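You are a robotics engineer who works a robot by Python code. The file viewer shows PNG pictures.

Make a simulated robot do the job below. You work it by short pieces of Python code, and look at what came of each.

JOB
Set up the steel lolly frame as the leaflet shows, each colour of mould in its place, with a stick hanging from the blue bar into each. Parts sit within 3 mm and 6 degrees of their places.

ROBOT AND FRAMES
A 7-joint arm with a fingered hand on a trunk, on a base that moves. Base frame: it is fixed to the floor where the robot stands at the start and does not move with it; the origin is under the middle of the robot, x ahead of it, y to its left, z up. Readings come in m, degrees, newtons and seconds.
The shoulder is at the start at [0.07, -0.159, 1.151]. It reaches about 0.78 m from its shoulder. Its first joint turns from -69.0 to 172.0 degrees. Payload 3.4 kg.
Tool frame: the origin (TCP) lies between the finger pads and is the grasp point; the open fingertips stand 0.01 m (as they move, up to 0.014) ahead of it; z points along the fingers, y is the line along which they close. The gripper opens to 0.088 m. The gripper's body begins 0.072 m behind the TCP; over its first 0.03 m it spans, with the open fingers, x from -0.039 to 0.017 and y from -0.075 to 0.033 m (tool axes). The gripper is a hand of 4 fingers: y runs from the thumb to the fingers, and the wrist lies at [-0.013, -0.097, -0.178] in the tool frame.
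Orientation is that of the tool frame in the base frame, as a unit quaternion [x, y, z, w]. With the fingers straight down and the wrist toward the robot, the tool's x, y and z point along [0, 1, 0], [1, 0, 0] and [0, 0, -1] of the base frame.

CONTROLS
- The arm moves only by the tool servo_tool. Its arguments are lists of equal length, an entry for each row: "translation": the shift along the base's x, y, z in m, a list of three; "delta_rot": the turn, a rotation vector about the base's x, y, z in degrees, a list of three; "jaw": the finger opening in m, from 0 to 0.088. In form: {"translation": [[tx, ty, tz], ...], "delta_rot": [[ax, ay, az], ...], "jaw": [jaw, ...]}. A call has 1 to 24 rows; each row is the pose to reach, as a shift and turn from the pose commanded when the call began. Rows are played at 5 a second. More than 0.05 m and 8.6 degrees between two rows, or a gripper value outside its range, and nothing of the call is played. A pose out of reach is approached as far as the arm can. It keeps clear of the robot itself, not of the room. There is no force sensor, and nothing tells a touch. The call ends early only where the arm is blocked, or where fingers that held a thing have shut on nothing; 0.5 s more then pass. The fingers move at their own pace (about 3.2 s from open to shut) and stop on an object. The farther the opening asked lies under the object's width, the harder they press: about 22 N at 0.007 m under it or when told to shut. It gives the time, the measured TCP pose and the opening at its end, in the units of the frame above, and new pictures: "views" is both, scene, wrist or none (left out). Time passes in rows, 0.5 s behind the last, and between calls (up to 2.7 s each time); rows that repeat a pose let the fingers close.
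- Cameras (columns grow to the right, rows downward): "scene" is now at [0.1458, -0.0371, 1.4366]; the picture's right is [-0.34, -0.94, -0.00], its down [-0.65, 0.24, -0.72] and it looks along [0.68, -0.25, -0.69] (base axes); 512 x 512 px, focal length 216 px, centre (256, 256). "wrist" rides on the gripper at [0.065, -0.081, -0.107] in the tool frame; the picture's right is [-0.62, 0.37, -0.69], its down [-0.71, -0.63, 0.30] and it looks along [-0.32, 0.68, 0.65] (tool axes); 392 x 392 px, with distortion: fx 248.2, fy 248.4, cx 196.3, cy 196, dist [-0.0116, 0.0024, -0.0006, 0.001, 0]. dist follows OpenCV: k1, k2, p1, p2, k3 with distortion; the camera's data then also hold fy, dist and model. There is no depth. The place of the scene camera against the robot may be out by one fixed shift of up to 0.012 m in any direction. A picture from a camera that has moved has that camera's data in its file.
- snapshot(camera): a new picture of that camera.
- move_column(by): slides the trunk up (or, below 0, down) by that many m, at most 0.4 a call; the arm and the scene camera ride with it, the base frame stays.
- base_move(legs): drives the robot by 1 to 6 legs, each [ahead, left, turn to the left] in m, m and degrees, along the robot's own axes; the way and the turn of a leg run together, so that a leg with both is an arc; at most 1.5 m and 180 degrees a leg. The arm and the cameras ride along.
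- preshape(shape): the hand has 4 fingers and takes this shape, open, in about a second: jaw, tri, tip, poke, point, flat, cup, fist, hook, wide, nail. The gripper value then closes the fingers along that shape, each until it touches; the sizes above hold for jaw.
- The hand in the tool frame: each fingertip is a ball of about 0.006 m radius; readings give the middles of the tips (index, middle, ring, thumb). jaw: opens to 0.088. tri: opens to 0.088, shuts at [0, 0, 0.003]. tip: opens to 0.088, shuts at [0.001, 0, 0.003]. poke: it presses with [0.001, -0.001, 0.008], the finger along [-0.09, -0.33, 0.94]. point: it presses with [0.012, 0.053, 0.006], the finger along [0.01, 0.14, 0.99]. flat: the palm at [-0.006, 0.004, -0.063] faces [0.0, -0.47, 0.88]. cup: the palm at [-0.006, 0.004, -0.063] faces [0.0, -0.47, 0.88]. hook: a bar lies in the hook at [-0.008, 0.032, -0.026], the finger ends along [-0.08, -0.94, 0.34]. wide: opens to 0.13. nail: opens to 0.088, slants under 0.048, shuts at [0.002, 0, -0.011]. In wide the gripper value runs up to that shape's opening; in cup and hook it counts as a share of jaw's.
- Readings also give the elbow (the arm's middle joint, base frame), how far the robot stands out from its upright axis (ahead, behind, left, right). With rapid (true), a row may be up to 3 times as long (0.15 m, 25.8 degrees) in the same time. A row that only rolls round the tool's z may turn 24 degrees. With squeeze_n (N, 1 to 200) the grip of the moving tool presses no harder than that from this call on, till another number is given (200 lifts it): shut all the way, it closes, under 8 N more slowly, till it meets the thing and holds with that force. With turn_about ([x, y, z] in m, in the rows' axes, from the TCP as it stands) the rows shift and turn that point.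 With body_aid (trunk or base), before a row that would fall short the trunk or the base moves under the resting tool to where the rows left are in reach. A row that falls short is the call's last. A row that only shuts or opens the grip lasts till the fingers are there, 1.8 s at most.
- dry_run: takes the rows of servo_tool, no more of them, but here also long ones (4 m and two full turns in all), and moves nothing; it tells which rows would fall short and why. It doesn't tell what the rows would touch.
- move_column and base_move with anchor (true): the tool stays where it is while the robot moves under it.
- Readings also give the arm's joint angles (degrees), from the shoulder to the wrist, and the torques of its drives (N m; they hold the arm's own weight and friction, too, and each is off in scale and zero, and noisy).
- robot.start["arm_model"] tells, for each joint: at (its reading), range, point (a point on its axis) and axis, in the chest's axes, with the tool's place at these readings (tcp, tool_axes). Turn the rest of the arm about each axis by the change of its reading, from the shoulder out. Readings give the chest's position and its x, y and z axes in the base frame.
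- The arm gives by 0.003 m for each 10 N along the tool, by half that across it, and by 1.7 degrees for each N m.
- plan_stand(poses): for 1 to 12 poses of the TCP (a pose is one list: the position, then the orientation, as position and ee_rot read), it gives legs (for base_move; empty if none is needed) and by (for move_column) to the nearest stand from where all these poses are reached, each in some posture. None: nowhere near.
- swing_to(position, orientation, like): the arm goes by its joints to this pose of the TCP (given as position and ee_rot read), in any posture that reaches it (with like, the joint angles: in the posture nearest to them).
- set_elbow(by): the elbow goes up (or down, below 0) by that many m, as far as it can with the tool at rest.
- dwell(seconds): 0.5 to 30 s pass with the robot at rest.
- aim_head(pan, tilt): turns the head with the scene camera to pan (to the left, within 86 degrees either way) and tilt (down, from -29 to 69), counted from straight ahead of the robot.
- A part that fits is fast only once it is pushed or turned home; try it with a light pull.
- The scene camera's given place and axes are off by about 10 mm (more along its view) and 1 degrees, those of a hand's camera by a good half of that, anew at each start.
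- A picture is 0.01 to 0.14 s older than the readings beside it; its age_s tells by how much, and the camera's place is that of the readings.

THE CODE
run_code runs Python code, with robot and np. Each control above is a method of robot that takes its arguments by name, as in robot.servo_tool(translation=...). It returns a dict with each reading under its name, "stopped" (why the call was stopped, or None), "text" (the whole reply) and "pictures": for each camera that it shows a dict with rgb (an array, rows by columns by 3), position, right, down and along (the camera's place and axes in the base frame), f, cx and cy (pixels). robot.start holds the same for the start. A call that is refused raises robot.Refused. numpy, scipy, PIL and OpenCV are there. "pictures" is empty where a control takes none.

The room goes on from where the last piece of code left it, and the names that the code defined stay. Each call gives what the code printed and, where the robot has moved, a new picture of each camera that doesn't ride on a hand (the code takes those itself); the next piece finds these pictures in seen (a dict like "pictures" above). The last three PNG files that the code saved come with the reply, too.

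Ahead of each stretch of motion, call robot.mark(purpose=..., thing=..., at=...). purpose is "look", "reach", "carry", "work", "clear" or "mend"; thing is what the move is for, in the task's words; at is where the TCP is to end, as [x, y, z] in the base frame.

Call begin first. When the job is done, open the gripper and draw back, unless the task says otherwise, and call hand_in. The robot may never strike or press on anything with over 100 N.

Request:
begin()

```text
The code runs in /workdir/runs/start0.
time_s: 0.0
position: [0.4179, -0.1859, 1.19]
ee_rot: [0.707, 0.707, 0.001, 0.0]
opening: 0.0873
shape: jaw
fingertips: [[0.0049, 0.0493, 0.002], [-0.0086, 0.0497, 0.0021], [-0.0224, 0.0498, 0.0003], [-0.0002, -0.05, 0.0012]]
joint angles: [169.6, 61.1, 45.4, 119.9, -75.9, -75.8, 49.3]
joint torques: [5.59, -5.78, 3.75, -3.15, -0.3, 0.27, 0.0]
elbow: [0.1159, -0.3963, 1.2999]
trunk travel left (down, up): [-0.773, 0.067]
robot x, y, heading: [0.0009, 0.0006, -0.3]
stands out: [0.483, 0.225, 0.221, 0.471]
chest position: [-0.0004, -0.0019, 1.1504]
chest axes: [[1.0, 0.0, -0.0001], [0.0, 1.0, 0.0014], [0.0001, -0.0014, 1.0]]
head pan, tilt: [-20.1, 43.8]
at 0 s; pictures: scene
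```

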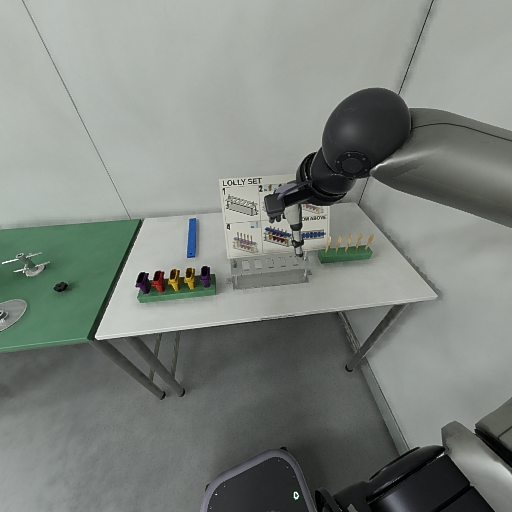

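```python
from PIL import Image
import cv2, json
print(robot.start.keys())
print(robot.start['arm_model'])
s=robot.snapshot(camera='scene'); w=robot.snapshot(camera='wrist')
print(s['text']); print(w['text'])
S=s['pictures']['scene']; W=w['pictures']['wrist']
print({k:v for k,v in S.items() if k!='rgb'}); print({k:v for k,v in W.items() if k!='rgb'})
def crop(P,box,scale,name):
    im=Image.fromarray(P['rgb'] if isinstance(P,dict) else P).crop(box)
    im=im.resize((im.width*scale,im.height*scale),Image.LANCZOS); im.save(name)
crop(S,(120,160,400,320),5,'a.png')
crop(W,(0,0,392,392),3,'b.png')
```

```text
dict_keys(['stopped', 'text', 'time_s', 'position', 'ee_rot', 'opening', 'shape', 'fingertips', 'joint angles', 'joint torques', 'elbow', 'trunk travel left (down, up)', 'robot x, y, heading', 'stands out', 'chest position', 'chest axes', 'head pan, tilt', 'pictures', 'arm_model'])
{'at': [169.57, 61.06, 45.41, 119.9, -75.91, -75.78, 49.31], 'range': [[-66.0, 170.0], [-23.0, 147.0], [-147.0, 147.0], [2.0, 144.0], [-164.0, 164.0], [-115.0, 115.0], [-172.0, 172.0]], 'point': [[0.0699, -0.0905, 0.0004], [0.0699, -0.1571, 0.0005], [0.0772, -0.2305, 0.0406], [0.1173, -0.3918, 0.1479], [0.192, -0.3398, 0.1837], [0.3217, -0.1937, 0.22], [0.3548, -0.1937, 0.1761]], 'axis': [[0.0, -1.0, 0.0014], [0.9835, -0.0003, -0.1809], [0.0876, -0.8744, 0.4772], [-0.5892, 0.3408, 0.7326], [0.6526, 0.7353, 0.1828], [0.6055, -0.6512, 0.4576], [0.6019, -0.0015, -0.7986]], 'slides': [False, False, False, False, False, False, False], 'tcp': [0.4186, -0.1814, 0.0422], 'tool_axes': [[0.0, 1.0, -0.0019], [1.0, 0.0, 0.0001], [0.0001, -0.0019, -1.0]]}
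taken
taken
{'position': array([ 0.1458, -0.0371,  1.4366]), 'right': array([-0.3444, -0.9388, -0.0013]), 'down': array([-0.6503,  0.2396, -0.721 ]), 'along': array([ 0.6772, -0.2475, -0.693 ]), 'f': 215.8, 'cx': 256.0, 'cy': 256.0, 'age_s': 0.029}
{'position': array([ 0.3387, -0.1194,  1.2977]), 'right': array([ 0.3677, -0.6206,  0.6925]), 'down': array([-0.63  , -0.714 , -0.3053]), 'along': array([ 0.6839, -0.324 , -0.6536]), 'f': 248.2, 'cx': 196.3, 'cy': 196.0, 'fy': 248.4, 'dist': array([-0.0116,  0.0024, -0.0006,  0.001 ,  0.    ]), 'model': 'radial', 'age_s': 0.029}
at 0 s; pictures: a.png, b.png
```

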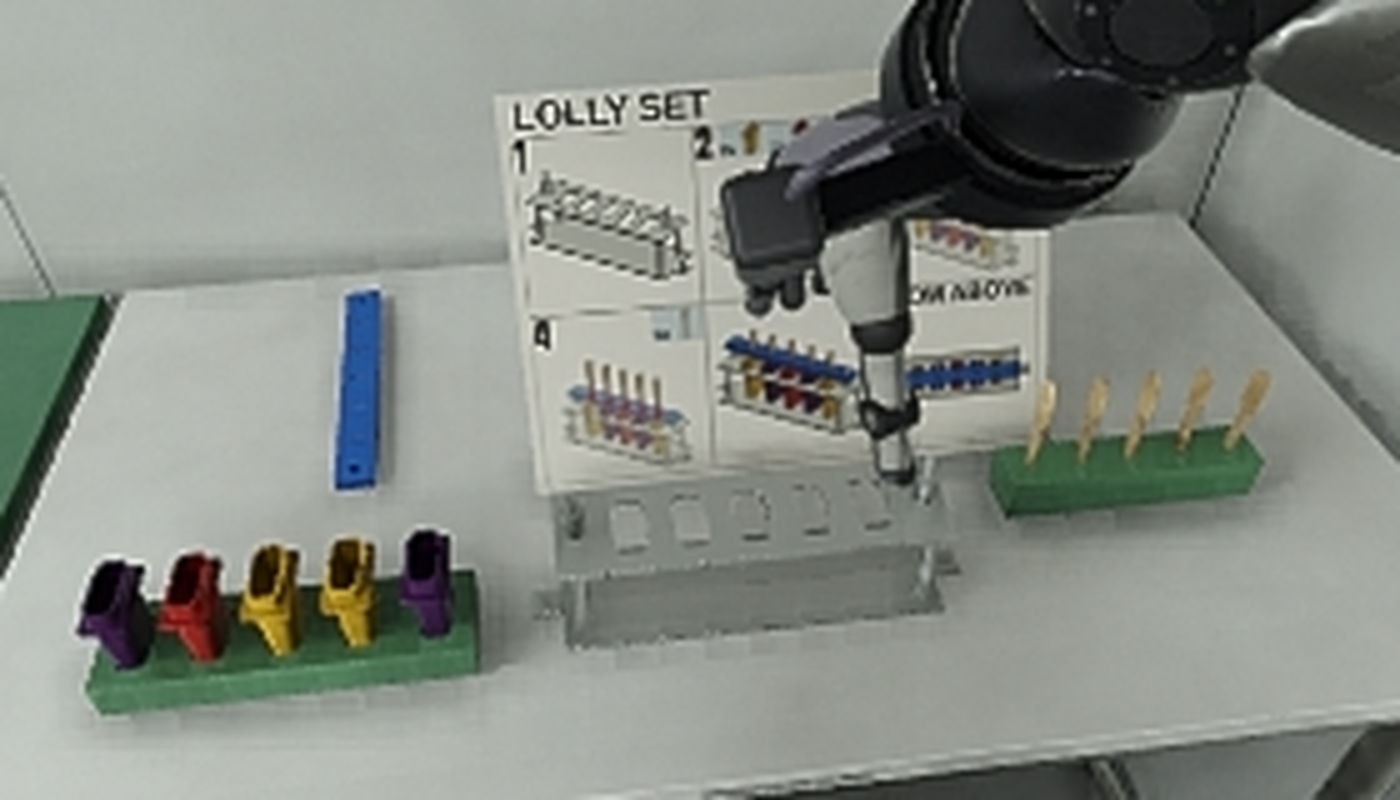

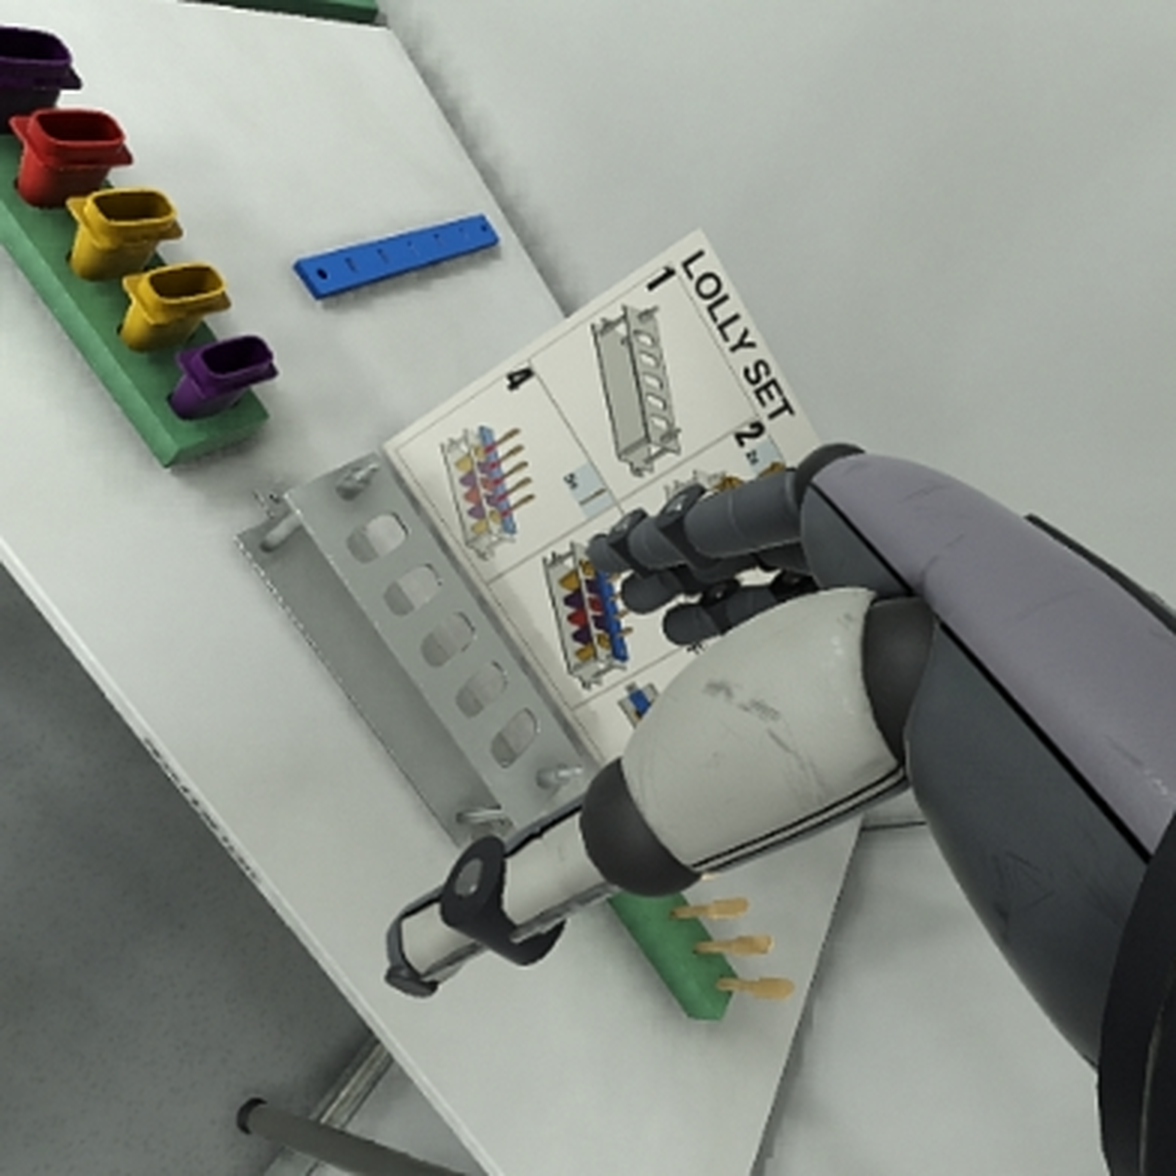

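```python
from scipy.spatial.transform import Rotation as Rot
np.set_printoptions(precision=4,suppress=True,linewidth=150)
def snap(cam,n=4):
    Ps=[robot.snapshot(camera=cam)['pictures'][cam] for i in range(n)]
    P=dict(Ps[0]); P['rgb']=np.mean([p['rgb'].astype(float) for p in Ps],0).round().astype(np.uint8); return P
def KD(P):
    K=np.array([[P['f'],0,P['cx']],[0,P.get('fy',P['f']),P['cy']],[0,0,1.]]); return K,np.array(P.get('dist',np.zeros(5)),float)
def CR(P):
    M=np.array([P['right'],P['down'],P['along']]).T
    u,s_,vt=np.linalg.svd(M); return u@vt
def ray(P,uv):
    K,D=KD(P); x=cv2.undistortPoints(np.array([[uv]],float),K,D)[0,0]
    d=CR(P)@np.array([x[0],x[1],1]); return np.array(P['position']),d/np.linalg.norm(d)
def proj(P,X):
    K,D=KD(P); X=np.atleast_2d(X); c=(X-P['position'])@CR(P)
    return cv2.projectPoints(c.reshape(-1,1,3),np.zeros(3),np.zeros(3),K,D)[0].reshape(-1,2)
def onz(P,uv,z):
    o,d=ray(P,uv); return o+d*(z-o[2])/d[2]
def tri(obs):
    A=np.zeros((3,3));b=np.zeros(3)
    for P,uv in obs:
        o,d=ray(P,uv);M=np.eye(3)-np.outer(d,d);A+=M;b+=M@o
    X=np.linalg.solve(A,b); return X,[ (proj(P,X)[0]-uv).round(1) for P,uv in obs]
S0=snap('scene',8);W0=snap('wrist',8)
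def sa(u,v): return (120+u/5,160+v/5)
def wa(u,v): return (u/3,v/3)
for n,a,b in [('bar near hole',(354,468),(321,273)),('bar far R',(381,290),(499,238)),('bar near L',(335,487),(294,264)),('leaf TL',(495,95),(699,229)),('leaf BL',(536,495),(384,443)),('purple top',(428,545),(238,355)),('red top',(192,575),(78,127)),('hole1',(629,525),(377,537)),('hole3',(752,515),(449,637)),('table far L',(123,293),(389,28)),('stick5 top',(1262,371),(794,989)),('rack corner',(478,655),(166,455))]:
    print(n,*tri([(S0,sa(*a)),(W0,wa(*b))]))
crop(S0,(210,165,340,295),9,'a.png')
im=Image.fromarray(W0['rgb']).resize((392*6,392*6),Image.LANCZOS).rotate(58,Image.BICUBIC).crop((500,500,1900,1800)); im.save('b.png')
```

```text
bar near hole [ 0.7749 -0.0109  0.8877] [array([0.3, 0.5]), array([ 0.5, -0.9])]
bar far R [ 0.9421 -0.0636  0.9218] [array([0.3, 1.4]), array([ 1.8, -1.5])]
bar near L [0.7711 0.0057 0.877 ] [array([0.3, 0.5]), array([ 0.5, -0.9])]
leaf TL [ 0.861  -0.1598  1.105 ] [array([-0.9,  3. ]), array([ 5.2, -1. ])]
leaf BL [ 0.6956 -0.1274  0.8978] [array([-0.4, -0.4]), array([-0.3,  0.9])]
purple top [ 0.605  -0.0462  0.9653] [array([0.2, 0.2]), array([ 0.1, -0.4])]
red top [0.6554 0.0928 0.9373] [array([0.4, 0.6]), array([ 0.6, -1.2])]
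hole1 [ 0.5874 -0.1617  0.9614] [array([-1.1, -0.6]), array([-0.1,  2.4])]
hole3 [ 0.5845 -0.2374  0.946 ] [array([-2.6, -0.6]), array([1.2, 4.6])]
table far L [1.1182 0.1607 0.8577] [array([0.4, 1.6]), array([ 2. , -1.7])]
stick5 top [ 0.6632 -0.7602  0.8505] [array([-0.7,  1.7]), array([ 2.7, -0.2])]
rack corner [ 0.5731 -0.0574  0.8962] [array([-0.7, -0.5]), array([-0.2,  1.7])]
at 0 s; pictures: a.png, b.png
```

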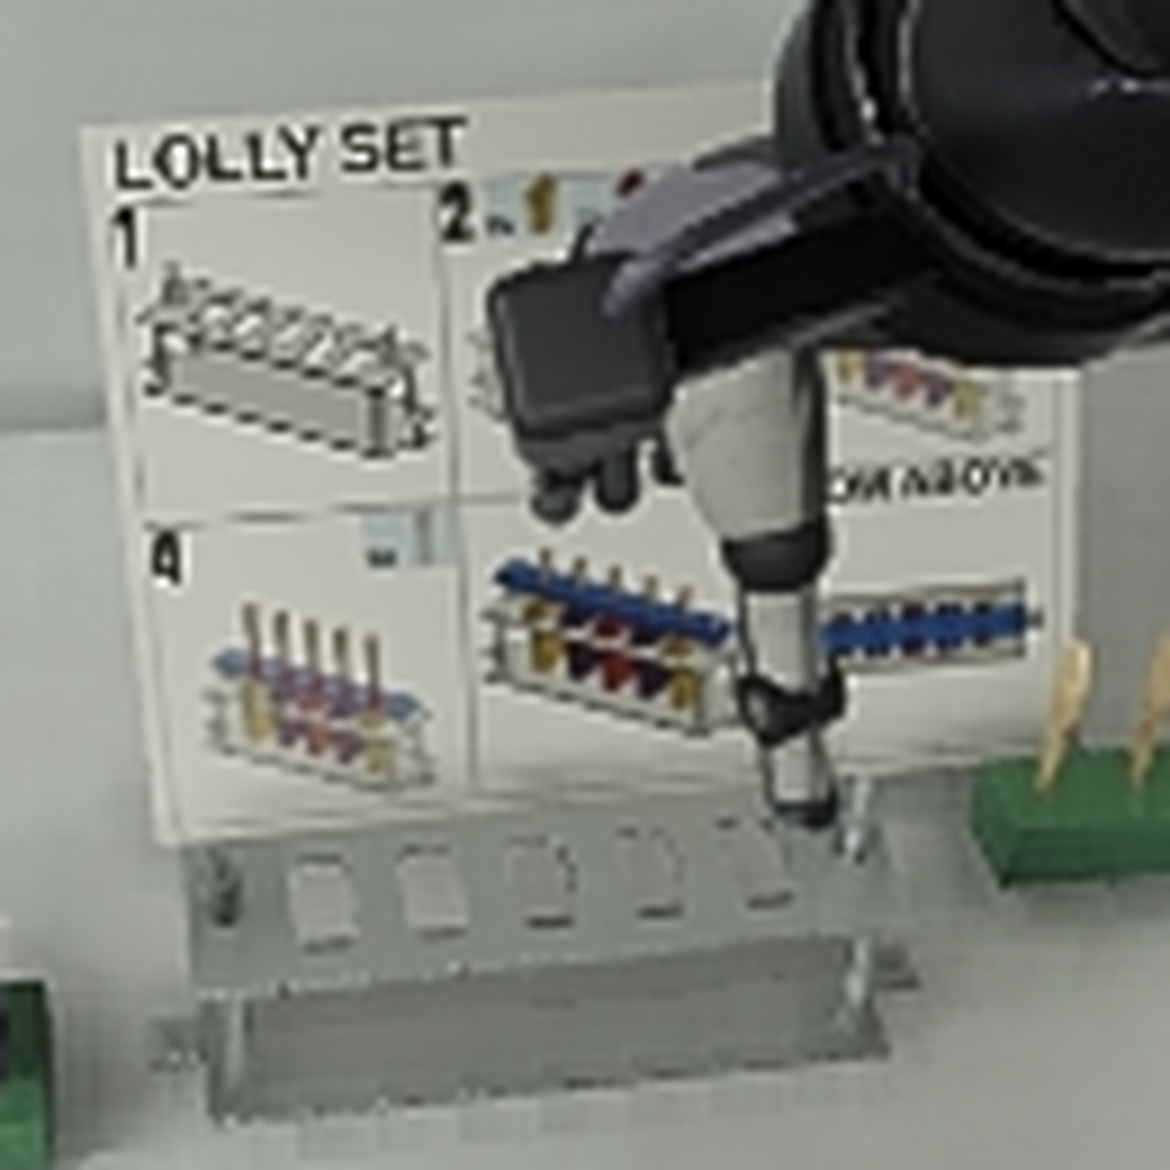

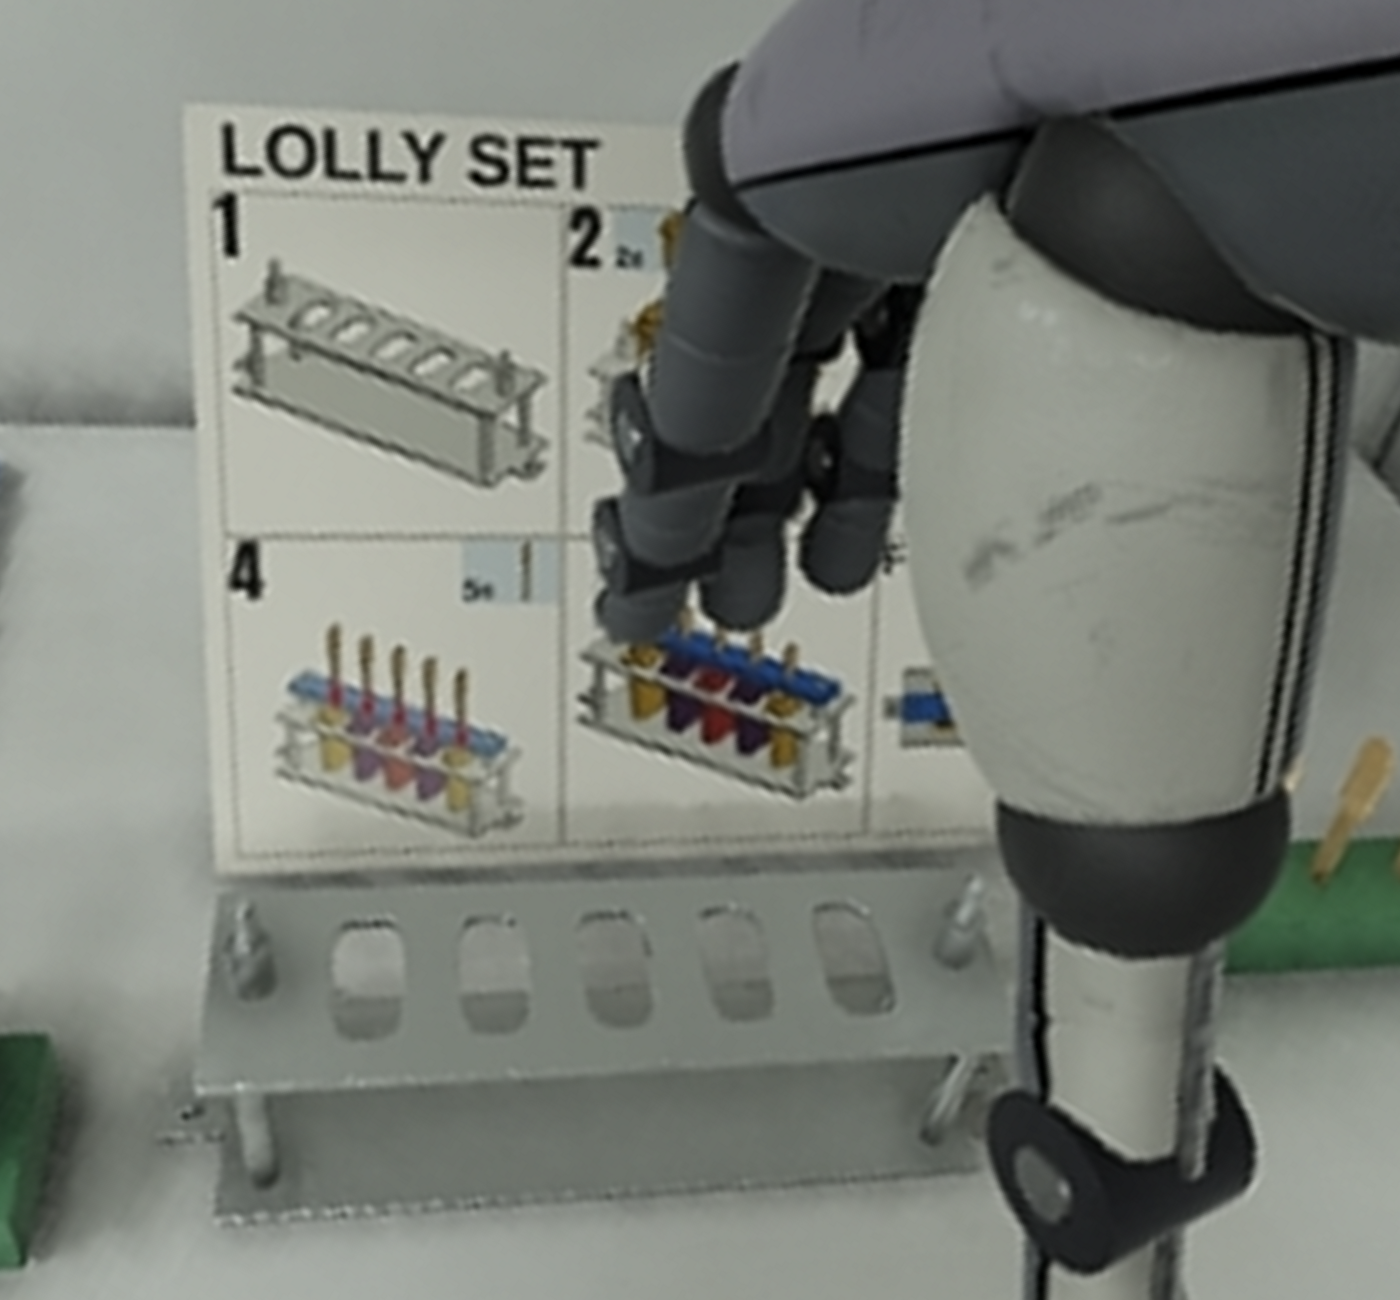

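```python
for z in (0.84,0.87):
    print(z)
    for n,uv in [('tNL',(96,336)),('tNR',(438,296)),('tFL',(144.5,218.6)),('tFR',(356,203)),('frame base NL',sa(567,650)),('frame base NR',sa(945,610)),('rack NL',sa(103,713)),('rack NR',sa(478,672)),('srack NL',sa(1008,518)),('srack NR',sa(1250,492)),('bar NL',sa(335,490)),('bar NR',sa(375,487)),('bar FR',sa(381,292))]:
        print(n,onz(S0,uv,z))
def ortho(P,z,x0,x1,y0,y1,res):
    xs=np.arange(x1,x0,-res); ys=np.arange(y1,y0,-res)
    X,Y=np.meshgrid(xs,ys,indexing='ij'); uv=proj(P,np.c_[X.ravel(),Y.ravel(),np.full(X.size,z)]).astype(np.float32)
    return cv2.remap(P['rgb'],uv[:,0].reshape(X.shape),uv[:,1].reshape(X.shape),cv2.INTER_CUBIC)
Image.fromarray(ortho(S0,0.86,0.2,1.2,-0.9,0.4,0.001)).save('a.png')
Image.fromarray(ortho(W0,0.86,0.2,1.2,-0.9,0.4,0.001)).save('b.png')
crop(S0,(0,0,512,512),2,'c.png')
```

```text
0.84
tNL [0.5758 0.2971 0.84  ]
tNR [ 0.3376 -0.7542  0.84  ]
tFL [1.1635 0.1691 0.84  ]
tFR [ 0.9281 -0.8934  0.84  ]
frame base NL [ 0.5977 -0.1195  0.84  ]
frame base NR [ 0.539  -0.3806  0.84  ]
rack NL [0.653  0.1784 0.84  ]
rack NR [ 0.6006 -0.0582  0.84  ]
srack NL [ 0.602  -0.4724  0.84  ]
srack NR [ 0.5607 -0.6669  0.84  ]
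bar NL [0.8124 0.0098 0.84  ]
bar NR [ 0.8049 -0.0205  0.84  ]
bar FR [ 1.078  -0.0677  0.84  ]
0.87
tNL [0.5542 0.2803 0.87  ]
tNR [ 0.328  -0.7181  0.87  ]
tFL [1.1123 0.1587 0.87  ]
tFR [ 0.8887 -0.8503  0.87  ]
frame base NL [ 0.5749 -0.1154  0.87  ]
frame base NR [ 0.5193 -0.3633  0.87  ]
rack NL [0.6275 0.1676 0.87  ]
rack NR [ 0.5778 -0.0572  0.87  ]
srack NL [ 0.579  -0.4505  0.87  ]
srack NR [ 0.5398 -0.6352  0.87  ]
bar NL [0.7789 0.0074 0.87  ]
bar NR [ 0.7717 -0.0213  0.87  ]
bar FR [ 1.0311 -0.0661  0.87  ]
at 0 s; pictures: a.png, b.png, c.png
```

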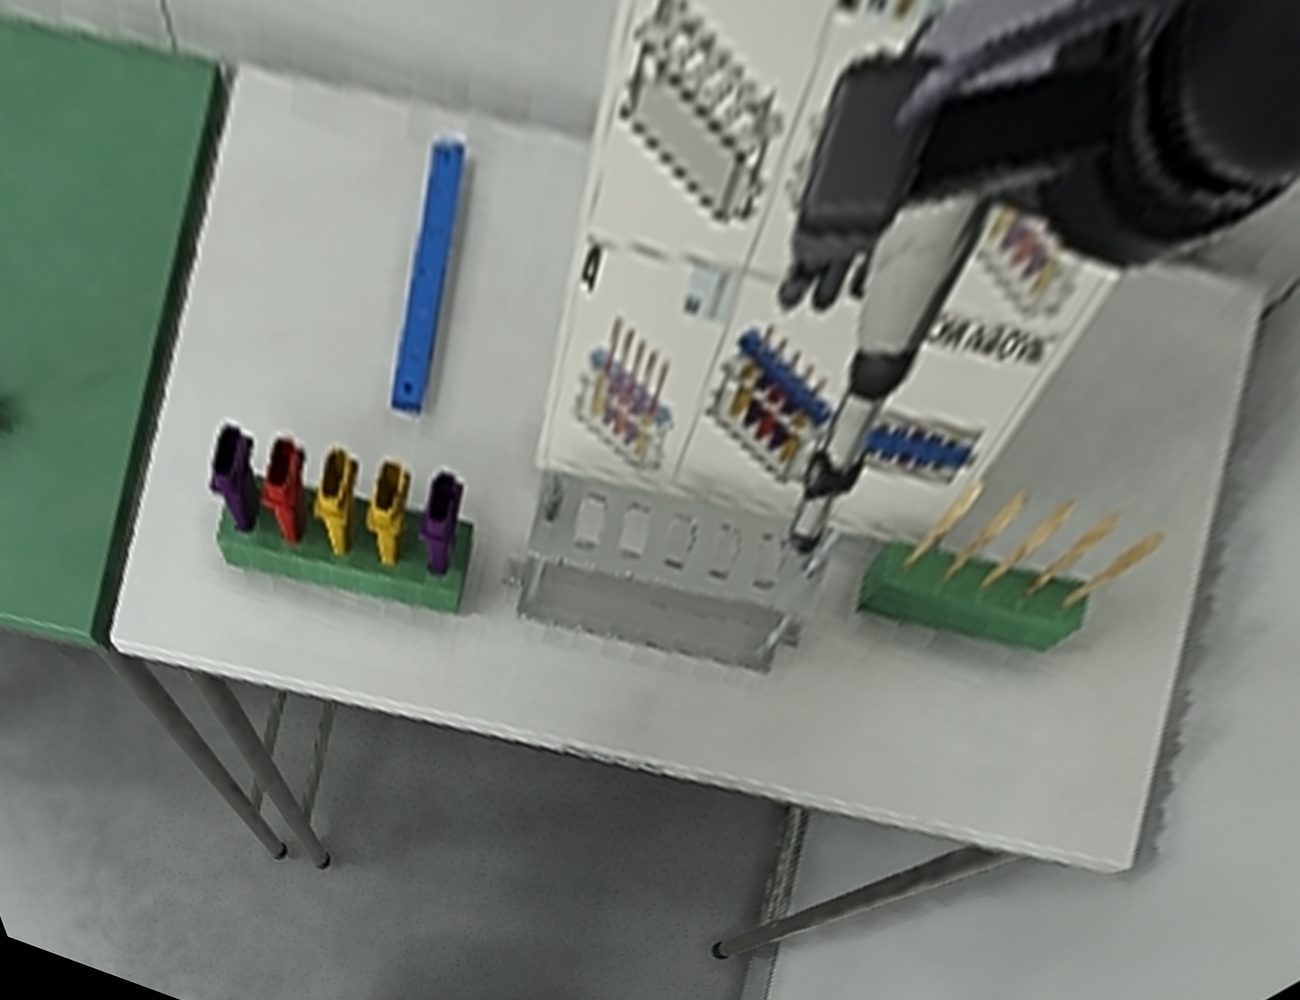

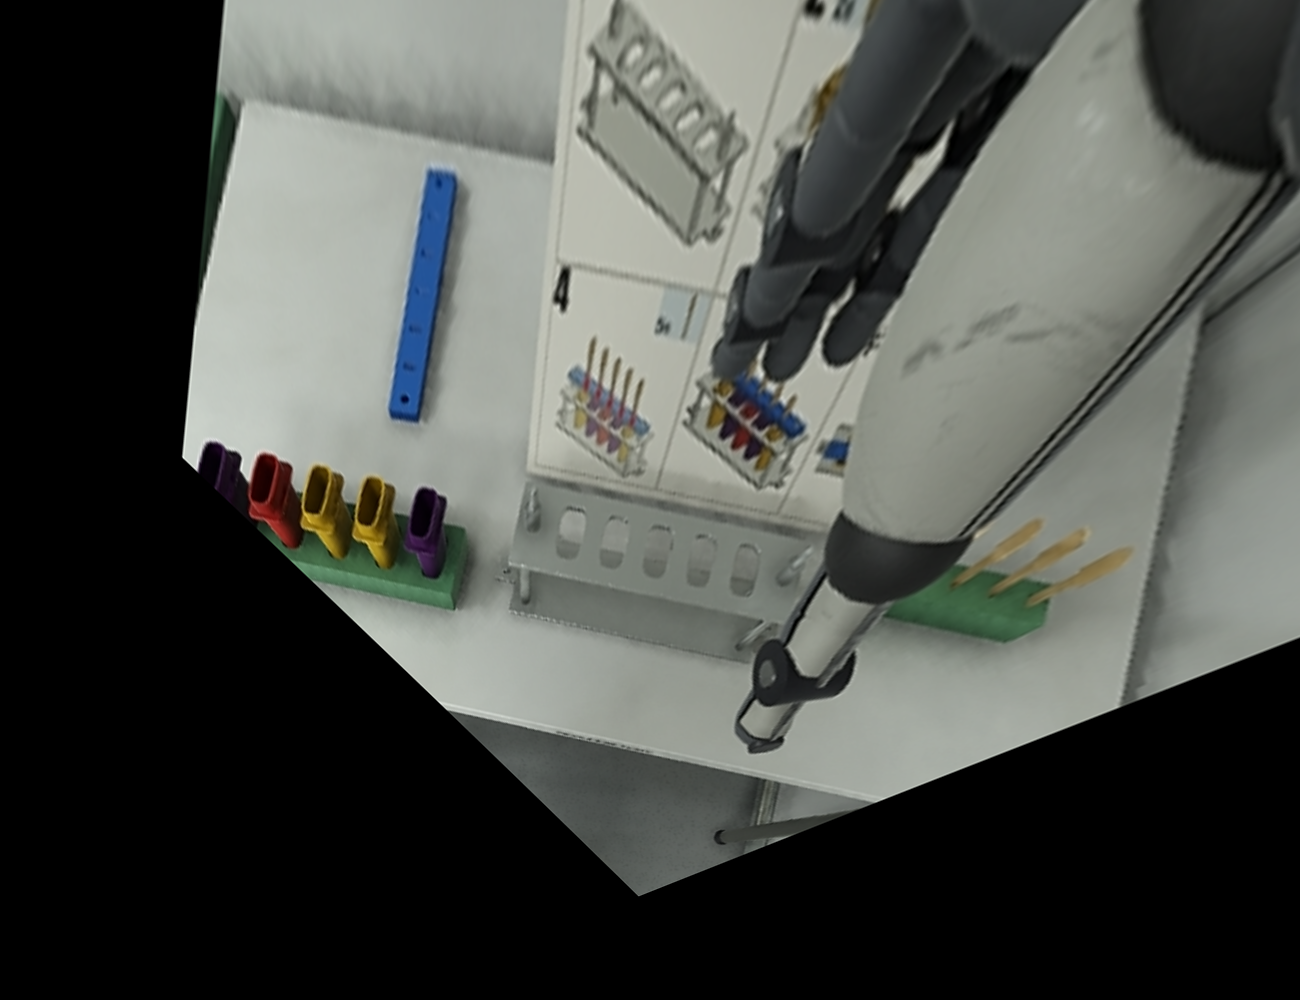

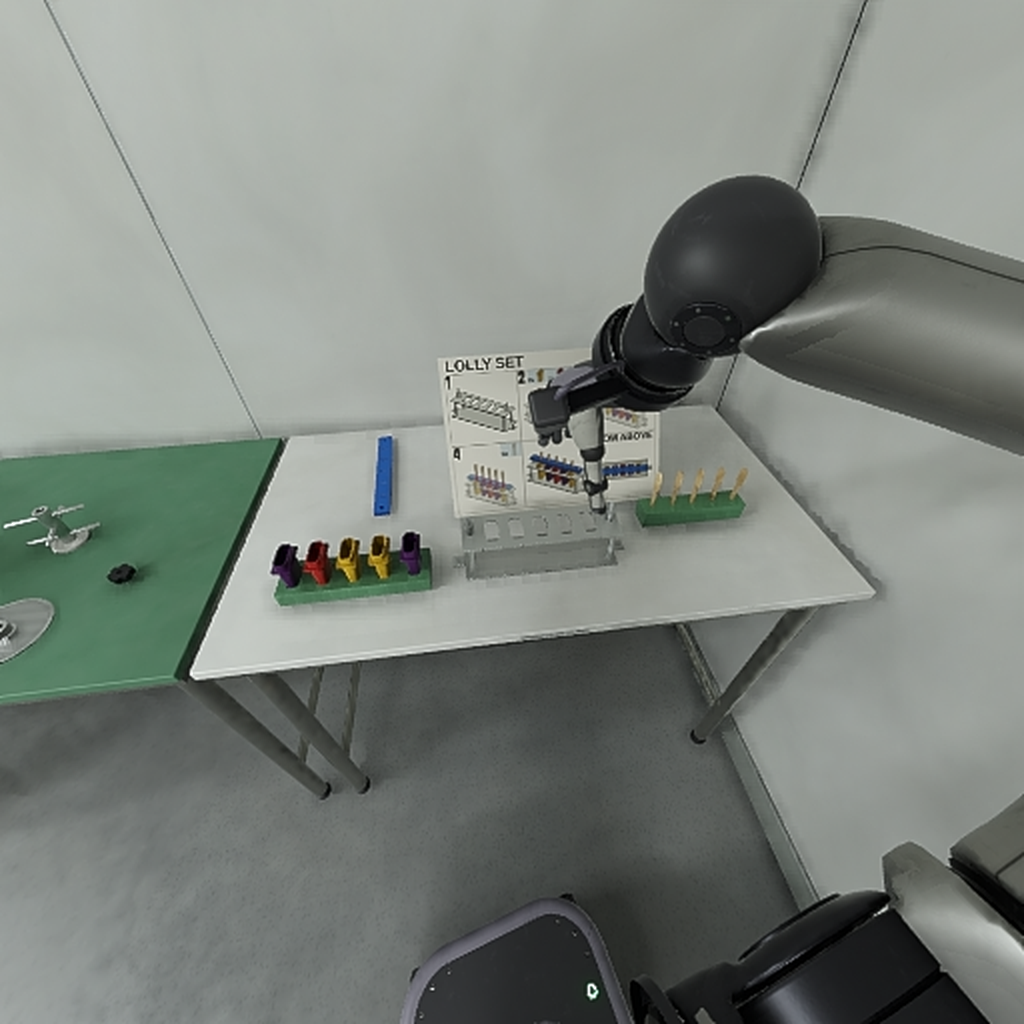

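```python
TH=np.radians(-12.4)
U=np.array([np.cos(TH),np.sin(TH),0]);V=np.array([-np.sin(TH),np.cos(TH),0]);Z=np.array([0,0,1.])
RT=np.c_[U,V,Z]
def T(p): return np.asarray(p)@RT
def B(p): return np.asarray(p)@RT.T
def Rtool(yaw): # yaw from table ahead
    return Rot.from_euler('z',np.degrees(TH)+yaw,degrees=True)*Rot.from_matrix(np.array([[0,1,0],[1,0,0],[0,0,-1.]]))
for uv in [(338,313),(395,437)]: print('wall base',T(onz(S0,uv,0)))
for uv in [(349,369),(182,393),(161,396)]: print('leg',T(onz(S0,uv,0)))
for z in (0.15,0.25,0.35): print('base front',onz(S0,(280,449),z),onz(S0,(210,483),z))
print('leaf',T(onz(S0,sa(536,495),0.87)),T(onz(W0,wa(384,443),0.87)))
q=Rtool(0).as_quat()
print(robot.plan_stand(poses=[list(B([0.61,v,z]))+list(q) for v in (0.28,-0.19) for z in (0.96,1.06)])['text'])
print(robot.plan_stand(poses=[list(B([0.875,0.165,0.88]))+list(Rtool(90).as_quat())])['text'])
print(robot.plan_stand(poses=[list(B([0.875,0.165,0.88]))+list(Rtool(-90).as_quat())])['text'])
```

```text
wall base [ 0.9337 -0.7329  0.    ]
wall base [ 0.2077 -0.73    0.    ]
leg [ 0.5486 -0.6406  0.    ]
leg [0.5561 0.374  0.    ]
leg [0.5571 0.4918 0.    ]
base front [ 0.2009 -0.1695  0.15  ] [0.2048 0.1443 0.15  ]
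base front [ 0.1966 -0.1592  0.25  ] [0.2002 0.1302 0.25  ]
base front [ 0.1923 -0.1489  0.35  ] [0.1957 0.1161 0.35  ]
leaf [0.7332 0.0251 0.87  ] [0.7333 0.0313 0.87  ]
legs: [[0.15, 0.075, 0.0]]
by: 0.0
legs: [[0.375, 0.0, 0.0]]
by: 0.0
legs: [[0.45, 0.0, 0.0]]
by: 0.0
at 0 s; pictures: scene
```

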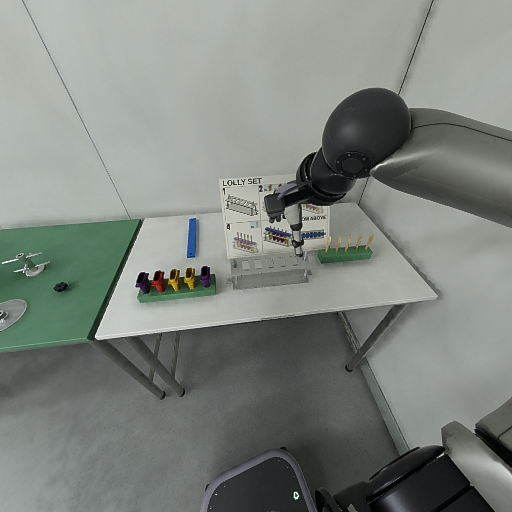

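```python
from scipy.optimize import least_squares
AM=robot.start['arm_model']; q0=np.array(AM['at']); rng=np.array(AM['range']); PT=np.array(AM['point']); AX=np.array(AM['axis'])
def fk(q):
    R=np.eye(3);t=np.zeros(3);pts=[]
    for i in range(7):
        pts.append(R@PT[i]+t)
        Ri=Rot.from_rotvec(AX[i]/np.linalg.norm(AX[i])*np.radians(q[i]-q0[i])).as_matrix()
        t=t+R@(PT[i]-Ri@PT[i]);R=R@Ri
    return R@np.array(AM['tcp'])+t,R@np.array(AM['tool_axes']).T,np.array(pts)
def ik(pT,Rt,stand,qs=None):
    # stand: u,v,z chest, heading rel. table
    Rc=Rot.from_euler('z',np.degrees(TH)+stand[3],degrees=True).as_matrix(); c=B(stand[:3])
    p=Rc.T@(B(pT)-c);R=Rc.T@Rt.as_matrix(); qs=q0 if qs is None else qs
    mid=rng.mean(1);hw=(rng[:,1]-rng[:,0])/2
    def f(q):
        a,b,_=fk(q); return np.r_[(a-p)*1000,Rot.from_matrix(b@R.T).as_rotvec()*200,0.3*((q-mid)/hw)**3]
    r=least_squares(f,np.clip(qs,rng[:,0]+1,rng[:,1]-1),bounds=(rng[:,0],rng[:,1]),max_nfev=60)
    el=T(Rc@fk(r.x)[2][3]+c)
    return r.x.round(0),round(np.linalg.norm(r.fun[:6]),1),el.round(2)
for st in ([0.12,0.14,1.15,0],[0.12,0.14,1.05,0]):
    print(st)
    for p in ([0.61,0.28,0.95],[0.61,0.28,1.06],[0.61,0.09,0.95],[0.61,-0.04,0.96],[0.61,-0.04,1.06],[0.61,-0.19,1.06]):
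        print(p,*ik(p,Rtool(0),st))
for st in ([0.28,0.14,1.15,0],[0.28,0.14,1.05,0],[0.33,0.14,1.15,0]):
    print(st)
    for p,y in (([0.875,0.165,0.88],90),([0.875,0.165,0.88],-90),([0.61,-0.11,1.0],0),([0.61,-0.04,1.03],90),([0.61,-0.19,1.1],90),([0.67,-0.48,0.97],90),([0.67,-0.48,0.97],-90)):
        print(p,y,*ik(p,Rtool(y),st))
```

```text
[0.12, 0.14, 1.15, 0]
[0.61, 0.28, 0.95] [126.  -8.  50.  94. -95. -50. 105.] 0.0 [0.42 0.05 1.3 ]
[0.61, 0.28, 1.06] [124.   4.  71.  92. -94. -71.  90.] 0.0 [ 0.43 -0.01  1.3 ]
[0.61, 0.09, 0.95] [ 138.   18.   31.  120. -114.  -37.  107.] 0.0 [ 0.39 -0.09  1.33]
[0.61, -0.04, 0.96] [ 138.   56.   31.  122. -116.  -46.   75.] 0.0 [ 0.32 -0.24  1.26]
[0.61, -0.04, 1.06] [ 140.   62.   50.  120. -100.  -62.   58.] 0.0 [ 0.3  -0.25  1.25]
[0.61, -0.19, 1.06] [133.  84.  61. 108. -97. -67.  26.] 0.0 [ 0.24 -0.29  1.18]
[0.12, 0.14, 1.05, 0]
[0.61, 0.28, 0.95] [123.   3.  70.  92. -96. -70.  91.] 0.0 [ 0.43 -0.01  1.19]
[0.61, 0.28, 1.06] [132.   3.  76.  82. -83. -77.  77.] 0.0 [ 0.4  -0.    1.23]
[0.61, 0.09, 0.95] [145.  30.  43. 118. -93. -50.  82.] 0.0 [ 0.35 -0.14  1.25]
[0.61, -0.04, 0.96] [ 140.   62.   50.  120. -100.  -62.   58.] 0.0 [ 0.3  -0.25  1.15]
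[0.61, -0.04, 1.06] [143.  59.  62. 110. -87. -74.  48.] 0.0 [ 0.3  -0.24  1.17]
[0.61, -0.19, 1.06] [153.  74.  51.  98. -85. -75.  21.] 0.0 [ 0.25 -0.28  1.13]
[0.28, 0.14, 1.15, 0]
[0.875, 0.165, 0.88] 90 [ 88.  12.  70.  44. -39. -60. -75.] 0.0 [ 0.63 -0.05  1.13]
[0.875, 0.165, 0.88] -90 [  82.  -23.   68.   11. -103.  -98.  124.] 11.2 [0.59 0.12 1.11]
[0.61, -0.11, 1.0] 0 [ 164.  122.   39.  144. -111.  -97.   30.] 24.9 [ 0.33 -0.26  1.02]
[0.61, -0.04, 1.03] 90 [113.  89.  79. 128. -54. -76. -52.] 0.0 [ 0.38 -0.3   1.16]
[0.61, -0.19, 1.1] 90 [ 113.   94.   92.  102.  -48. -105.  -68.] 0.0 [ 0.36 -0.3   1.15]
[0.67, -0.48, 0.97] 90 [ 101.   63.   35.   11.  -24. -106. -143.] 55.5 [ 0.49 -0.26  1.16]
[0.67, -0.48, 0.97] -90 [156.  53. -24.  79. -82. -48.  91.] 0.0 [ 0.44 -0.25  1.29]
[0.28, 0.14, 1.05, 0]
[0.875, 0.165, 0.88] 90 [ 92.  16.  88.  49. -56. -71. -63.] 0.0 [ 0.63 -0.07  1.06]
[0.875, 0.165, 0.88] -90 [  92.  -23.   79.   11. -110. -108.  119.] 6.2 [0.6  0.12 1.05]
[0.61, -0.11, 1.0] 0 [117. 102. 100. 144. -88. -88.  42.] 0.0 [ 0.32 -0.3   1.04]
[0.61, -0.04, 1.03] 90 [130.  82.  79. 120. -43. -86. -45.] 0.0 [ 0.4  -0.29  1.09]
[0.61, -0.19, 1.1] 90 [ 144.   83.   74.   90.  -42. -115.  -60.] 0.0 [ 0.39 -0.29  1.1 ]
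[0.67, -0.48, 0.97] 90 [ 120.   61.   22.   11.  -24. -114. -139.] 62.6 [ 0.49 -0.26  1.1 ]
[0.67, -0.48, 0.97] -90 [ 133.   87.   63.   75. -128.  -95.   71.] 0.0 [ 0.39 -0.29  1.07]
[0.33, 0.14, 1.15, 0]
[0.875, 0.165, 0.88] 90 [ 86.  25.  79.  69. -57. -54. -60.] 0.0 [ 0.66 -0.11  1.13]
[0.875, 0.165, 0.88] -90 [100. -17.  38.  47. -65. -90. 142.] 0.0 [0.66 0.08 1.18]
[0.61, -0.11, 1.0] 0 [ 165.  132.   48.  144. -104. -108.   22.] 52.2 [ 0.37 -0.24  0.98]
[0.61, -0.04, 1.03] 90 [110.  99.  85. 138. -53. -78. -50.] 0.0 [ 0.39 -0.3   1.14]
[0.61, -0.19, 1.1] 90 [ 101.  104.  105.  111.  -45. -105.  -68.] 0.0 [ 0.36 -0.3   1.15]
[0.67, -0.48, 0.97] 90 [ 102.   67.   39.   11.  -30. -111. -146.] 38.3 [ 0.53 -0.27  1.15]
[0.67, -0.48, 0.97] -90 [159.  42. -41.  89. -73. -33.  91.] 0.0 [ 0.49 -0.22  1.32]
at 0 s; pictures: none, as the robot has not moved
```

```python
LOG=[]
def rec(r,name,n=4):
    d=dict(name=name,r={k:v for k,v in r.items() if k not in('pictures','text')},W=snap('wrist',n),S=snap('scene',n)); LOG.append(d); return d
LOG.append(dict(name='start',r={k:v for k,v in robot.start.items() if k not in('pictures','text')},W=W0,S=S0))
robot.mark(purpose='reach',thing='yellow mould',at=list(B([0.538,-0.026,1.19])))
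r=robot.base_move(legs=[[0.137,0.146,-12.4]])
print(r['text'])
L=rec(r,'standA',6)
def wview(P,name,sc=3):
    # wrist picture turned upright
    c=CR(P); up=c.T@Z; ang=np.degrees(np.arctan2(up[0],-up[1]))
    Image.fromarray(P['rgb']).resize((392*sc,392*sc),Image.LANCZOS).rotate(ang,Image.BICUBIC).save(name)
crop(L['W'],(0,0,392,392),3,'b.png')
```

```text
time_s: 2.0
position: [0.5226, -0.1392, 1.1918]
ee_rot: [0.78, 0.626, 0.0, -0.001]
opening: 0.0876
shape: jaw
fingertips: [[0.0049, 0.0493, 0.002], [-0.0086, 0.0497, 0.0021], [-0.0224, 0.0498, 0.0003], [-0.0002, -0.05, 0.0012]]
joint angles: [169.5, 61.0, 45.4, 119.8, -75.9, -75.7, 49.3]
joint torques: [5.54, -5.16, 3.68, -3.08, -0.33, 0.2, -0.04]
elbow: [0.1836, -0.2802, 1.298]
trunk travel left (down, up): [-0.773, 0.067]
robot x, y, heading: [0.1524, 0.1297, -12.4]
stands out: [0.483, 0.252, 0.252, 0.47]
chest position: [0.1531, 0.1289, 1.151]
chest axes: [[0.9767, -0.2145, -0.0005], [0.2145, 0.9767, 0.0008], [0.0003, -0.0009, 1.0]]
head pan, tilt: [-20.1, 43.8]
at 2 s; pictures: scene, b.png
```

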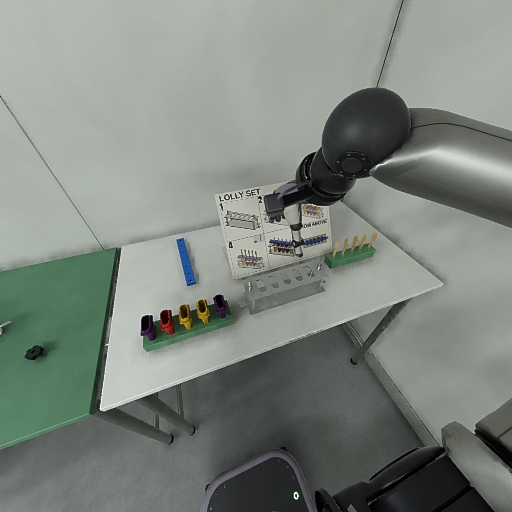

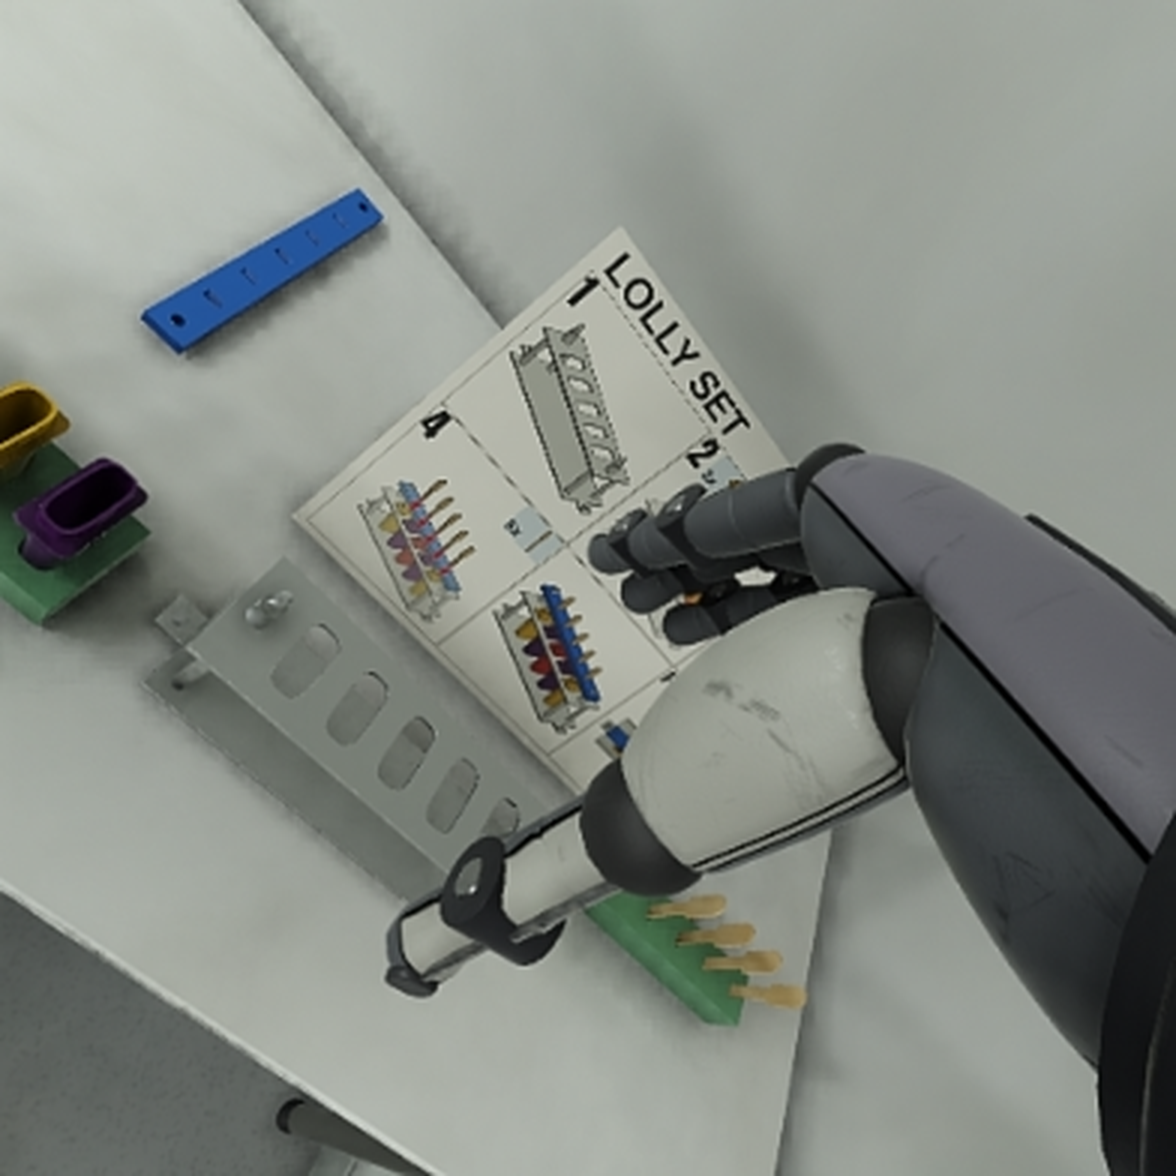

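```python
class St: pass
C=St(); C.p=T(r['position']); C.R=Rot.from_quat(r['ee_rot']); C.jaw=0.088
def rows_to(way,R=None,jaw=None,step=0.035,astep=7.0,ease=True,hold=0,jaw_frac=(0,1),rot_frac=(0,1),smooth=0):
    pts=np.vstack([C.p]+[np.array(w,float) for w in way])
    for k in range(smooth):
        if len(pts)>2:
            new=[pts[0]]
            for i in range(1,len(pts)-1):
                new+= [0.25*pts[i-1]+0.75*pts[i],0.75*pts[i]+0.25*pts[i+1]]
            pts=np.array(new+[pts[-1]])
    sl=np.r_[0,np.cumsum(np.linalg.norm(np.diff(pts,axis=0),axis=1))]
    R=C.R if R is None else R; rv=(R*C.R.inv()).as_rotvec(degrees=True); jaw=C.jaw if jaw is None else jaw
    k=1.3 if ease else 1
    n=int(max(1,np.ceil(k*sl[-1]/step),np.ceil(k*np.linalg.norm(rv)/astep/(rot_frac[1]-rot_frac[0]))))
    t=np.arange(1,n+1)/n
    if ease: t=0.5*t+0.5*(0.5-0.5*np.cos(np.pi*t))
    t=np.r_[t,np.ones(hold)]
    P=np.array([np.interp(t*sl[-1],sl,pts[:,i]) for i in range(3)]).T if sl[-1]>0 else np.tile(C.p,(len(t),1))
    fr=lambda f:np.clip((t-f[0])/max(f[1]-f[0],1e-6),0,1)
    return P,[Rot.from_rotvec(rv*a,degrees=True)*C.R for a in fr(rot_frac)],np.where(t>=jaw_frac[0],jaw,C.jaw)
def play(P,Rs,J,dry=False,**kw):
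    for i in range(0,len(P),24):
        p=P[i:i+24];rs=Rs[i:i+24];j=J[i:i+24]
        a=dict(translation=[list(map(float,B(x-C.p))) for x in p],delta_rot=[list(map(float,(x*C.R.inv()).as_rotvec(degrees=True))) for x in rs],jaw=list(map(float,j)))
        if dry: return robot.dry_run(**a)
        r=robot.servo_tool(**a,**kw)
        C.p=np.array(p[-1]);C.R=rs[-1];C.jaw=float(j[-1]);C.r=r
        if r['stopped']: print('STOPPED',r['text']); break
    print('t',r['time_s'],'cmd',C.p,'meas-cmd mm',((T(r['position'])-C.p)*1000).round(1),'rot',T((Rot.from_quat(r['ee_rot'])*C.R.inv()).as_rotvec(degrees=True)).round(2),'open',r['opening'],'q',r['joint angles'])
    return r
def go(way,R=None,jaw=None,dry=False,squeeze_n=None,**kw):
    k={} if squeeze_n is None else dict(squeeze_n=squeeze_n)
    return play(*rows_to(way,R,jaw,**kw),dry=dry,**k)
robot.mark(purpose='reach',thing='yellow mould',at=list(B([0.61,0.14,0.955])))
r=robot.preshape(shape='tri'); print(r['fingertips'],r['position'])
r=go([[0.565,0.085,1.10]],Rtool(0),jaw=0.07)
print(r['text'])
L=rec(r,'way1',6)
crop(L['W'],(0,0,392,392),3,'b.png'); crop(L['S'],(130,170,390,360),5,'a.png')
```

```text
[[0.0071, 0.0486, 0.002], [-0.007, 0.0511, 0.0027], [-0.0209, -0.0061, -0.0429], [-0.0002, -0.05, 0.0012]] [0.5229, -0.141, 1.1918]
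t 5.3 cmd [0.565 0.085 1.1  ] meas-cmd mm [-0.2 -0.5  1.5] rot [ 0.07  0.09 -0.1 ] open 0.0684 q [147.1, 44.4, 55.1, 125.4, -89.8, -65.1, 76.6]
time_s: 5.3
position: [0.5698, -0.0388, 1.1015]
ee_rot: [0.78, 0.626, 0.0, -0.001]
opening: 0.0684
shape: tri
fingertips: [[0.0074, 0.0409, 0.0031], [-0.0075, 0.041, 0.0036], [-0.0209, -0.0062, -0.0465], [-0.0004, -0.0407, 0.0025]]
joint angles: [147.1, 44.4, 55.1, 125.4, -89.8, -65.1, 76.6]
joint torques: [8.31, -2.94, 4.03, -3.34, -0.28, 0.03, -0.04]
elbow: [0.2779, -0.2397, 1.325]
joints allow a turn about the tool's z of: [160.0, -210.0]
trunk travel left (down, up): [-0.773, 0.067]
robot x, y, heading: [0.1525, 0.1298, -12.4]
stands out: [0.506, 0.252, 0.252, 0.412]
chest position: [0.1529, 0.1287, 1.1513]
chest axes: [[0.9767, -0.2146, -0.0003], [0.2146, 0.9767, 0.0012], [0.0001, -0.0012, 1.0]]
head pan, tilt: [-20.1, 43.8]
at 5 s; pictures: scene, b.png, a.png
```

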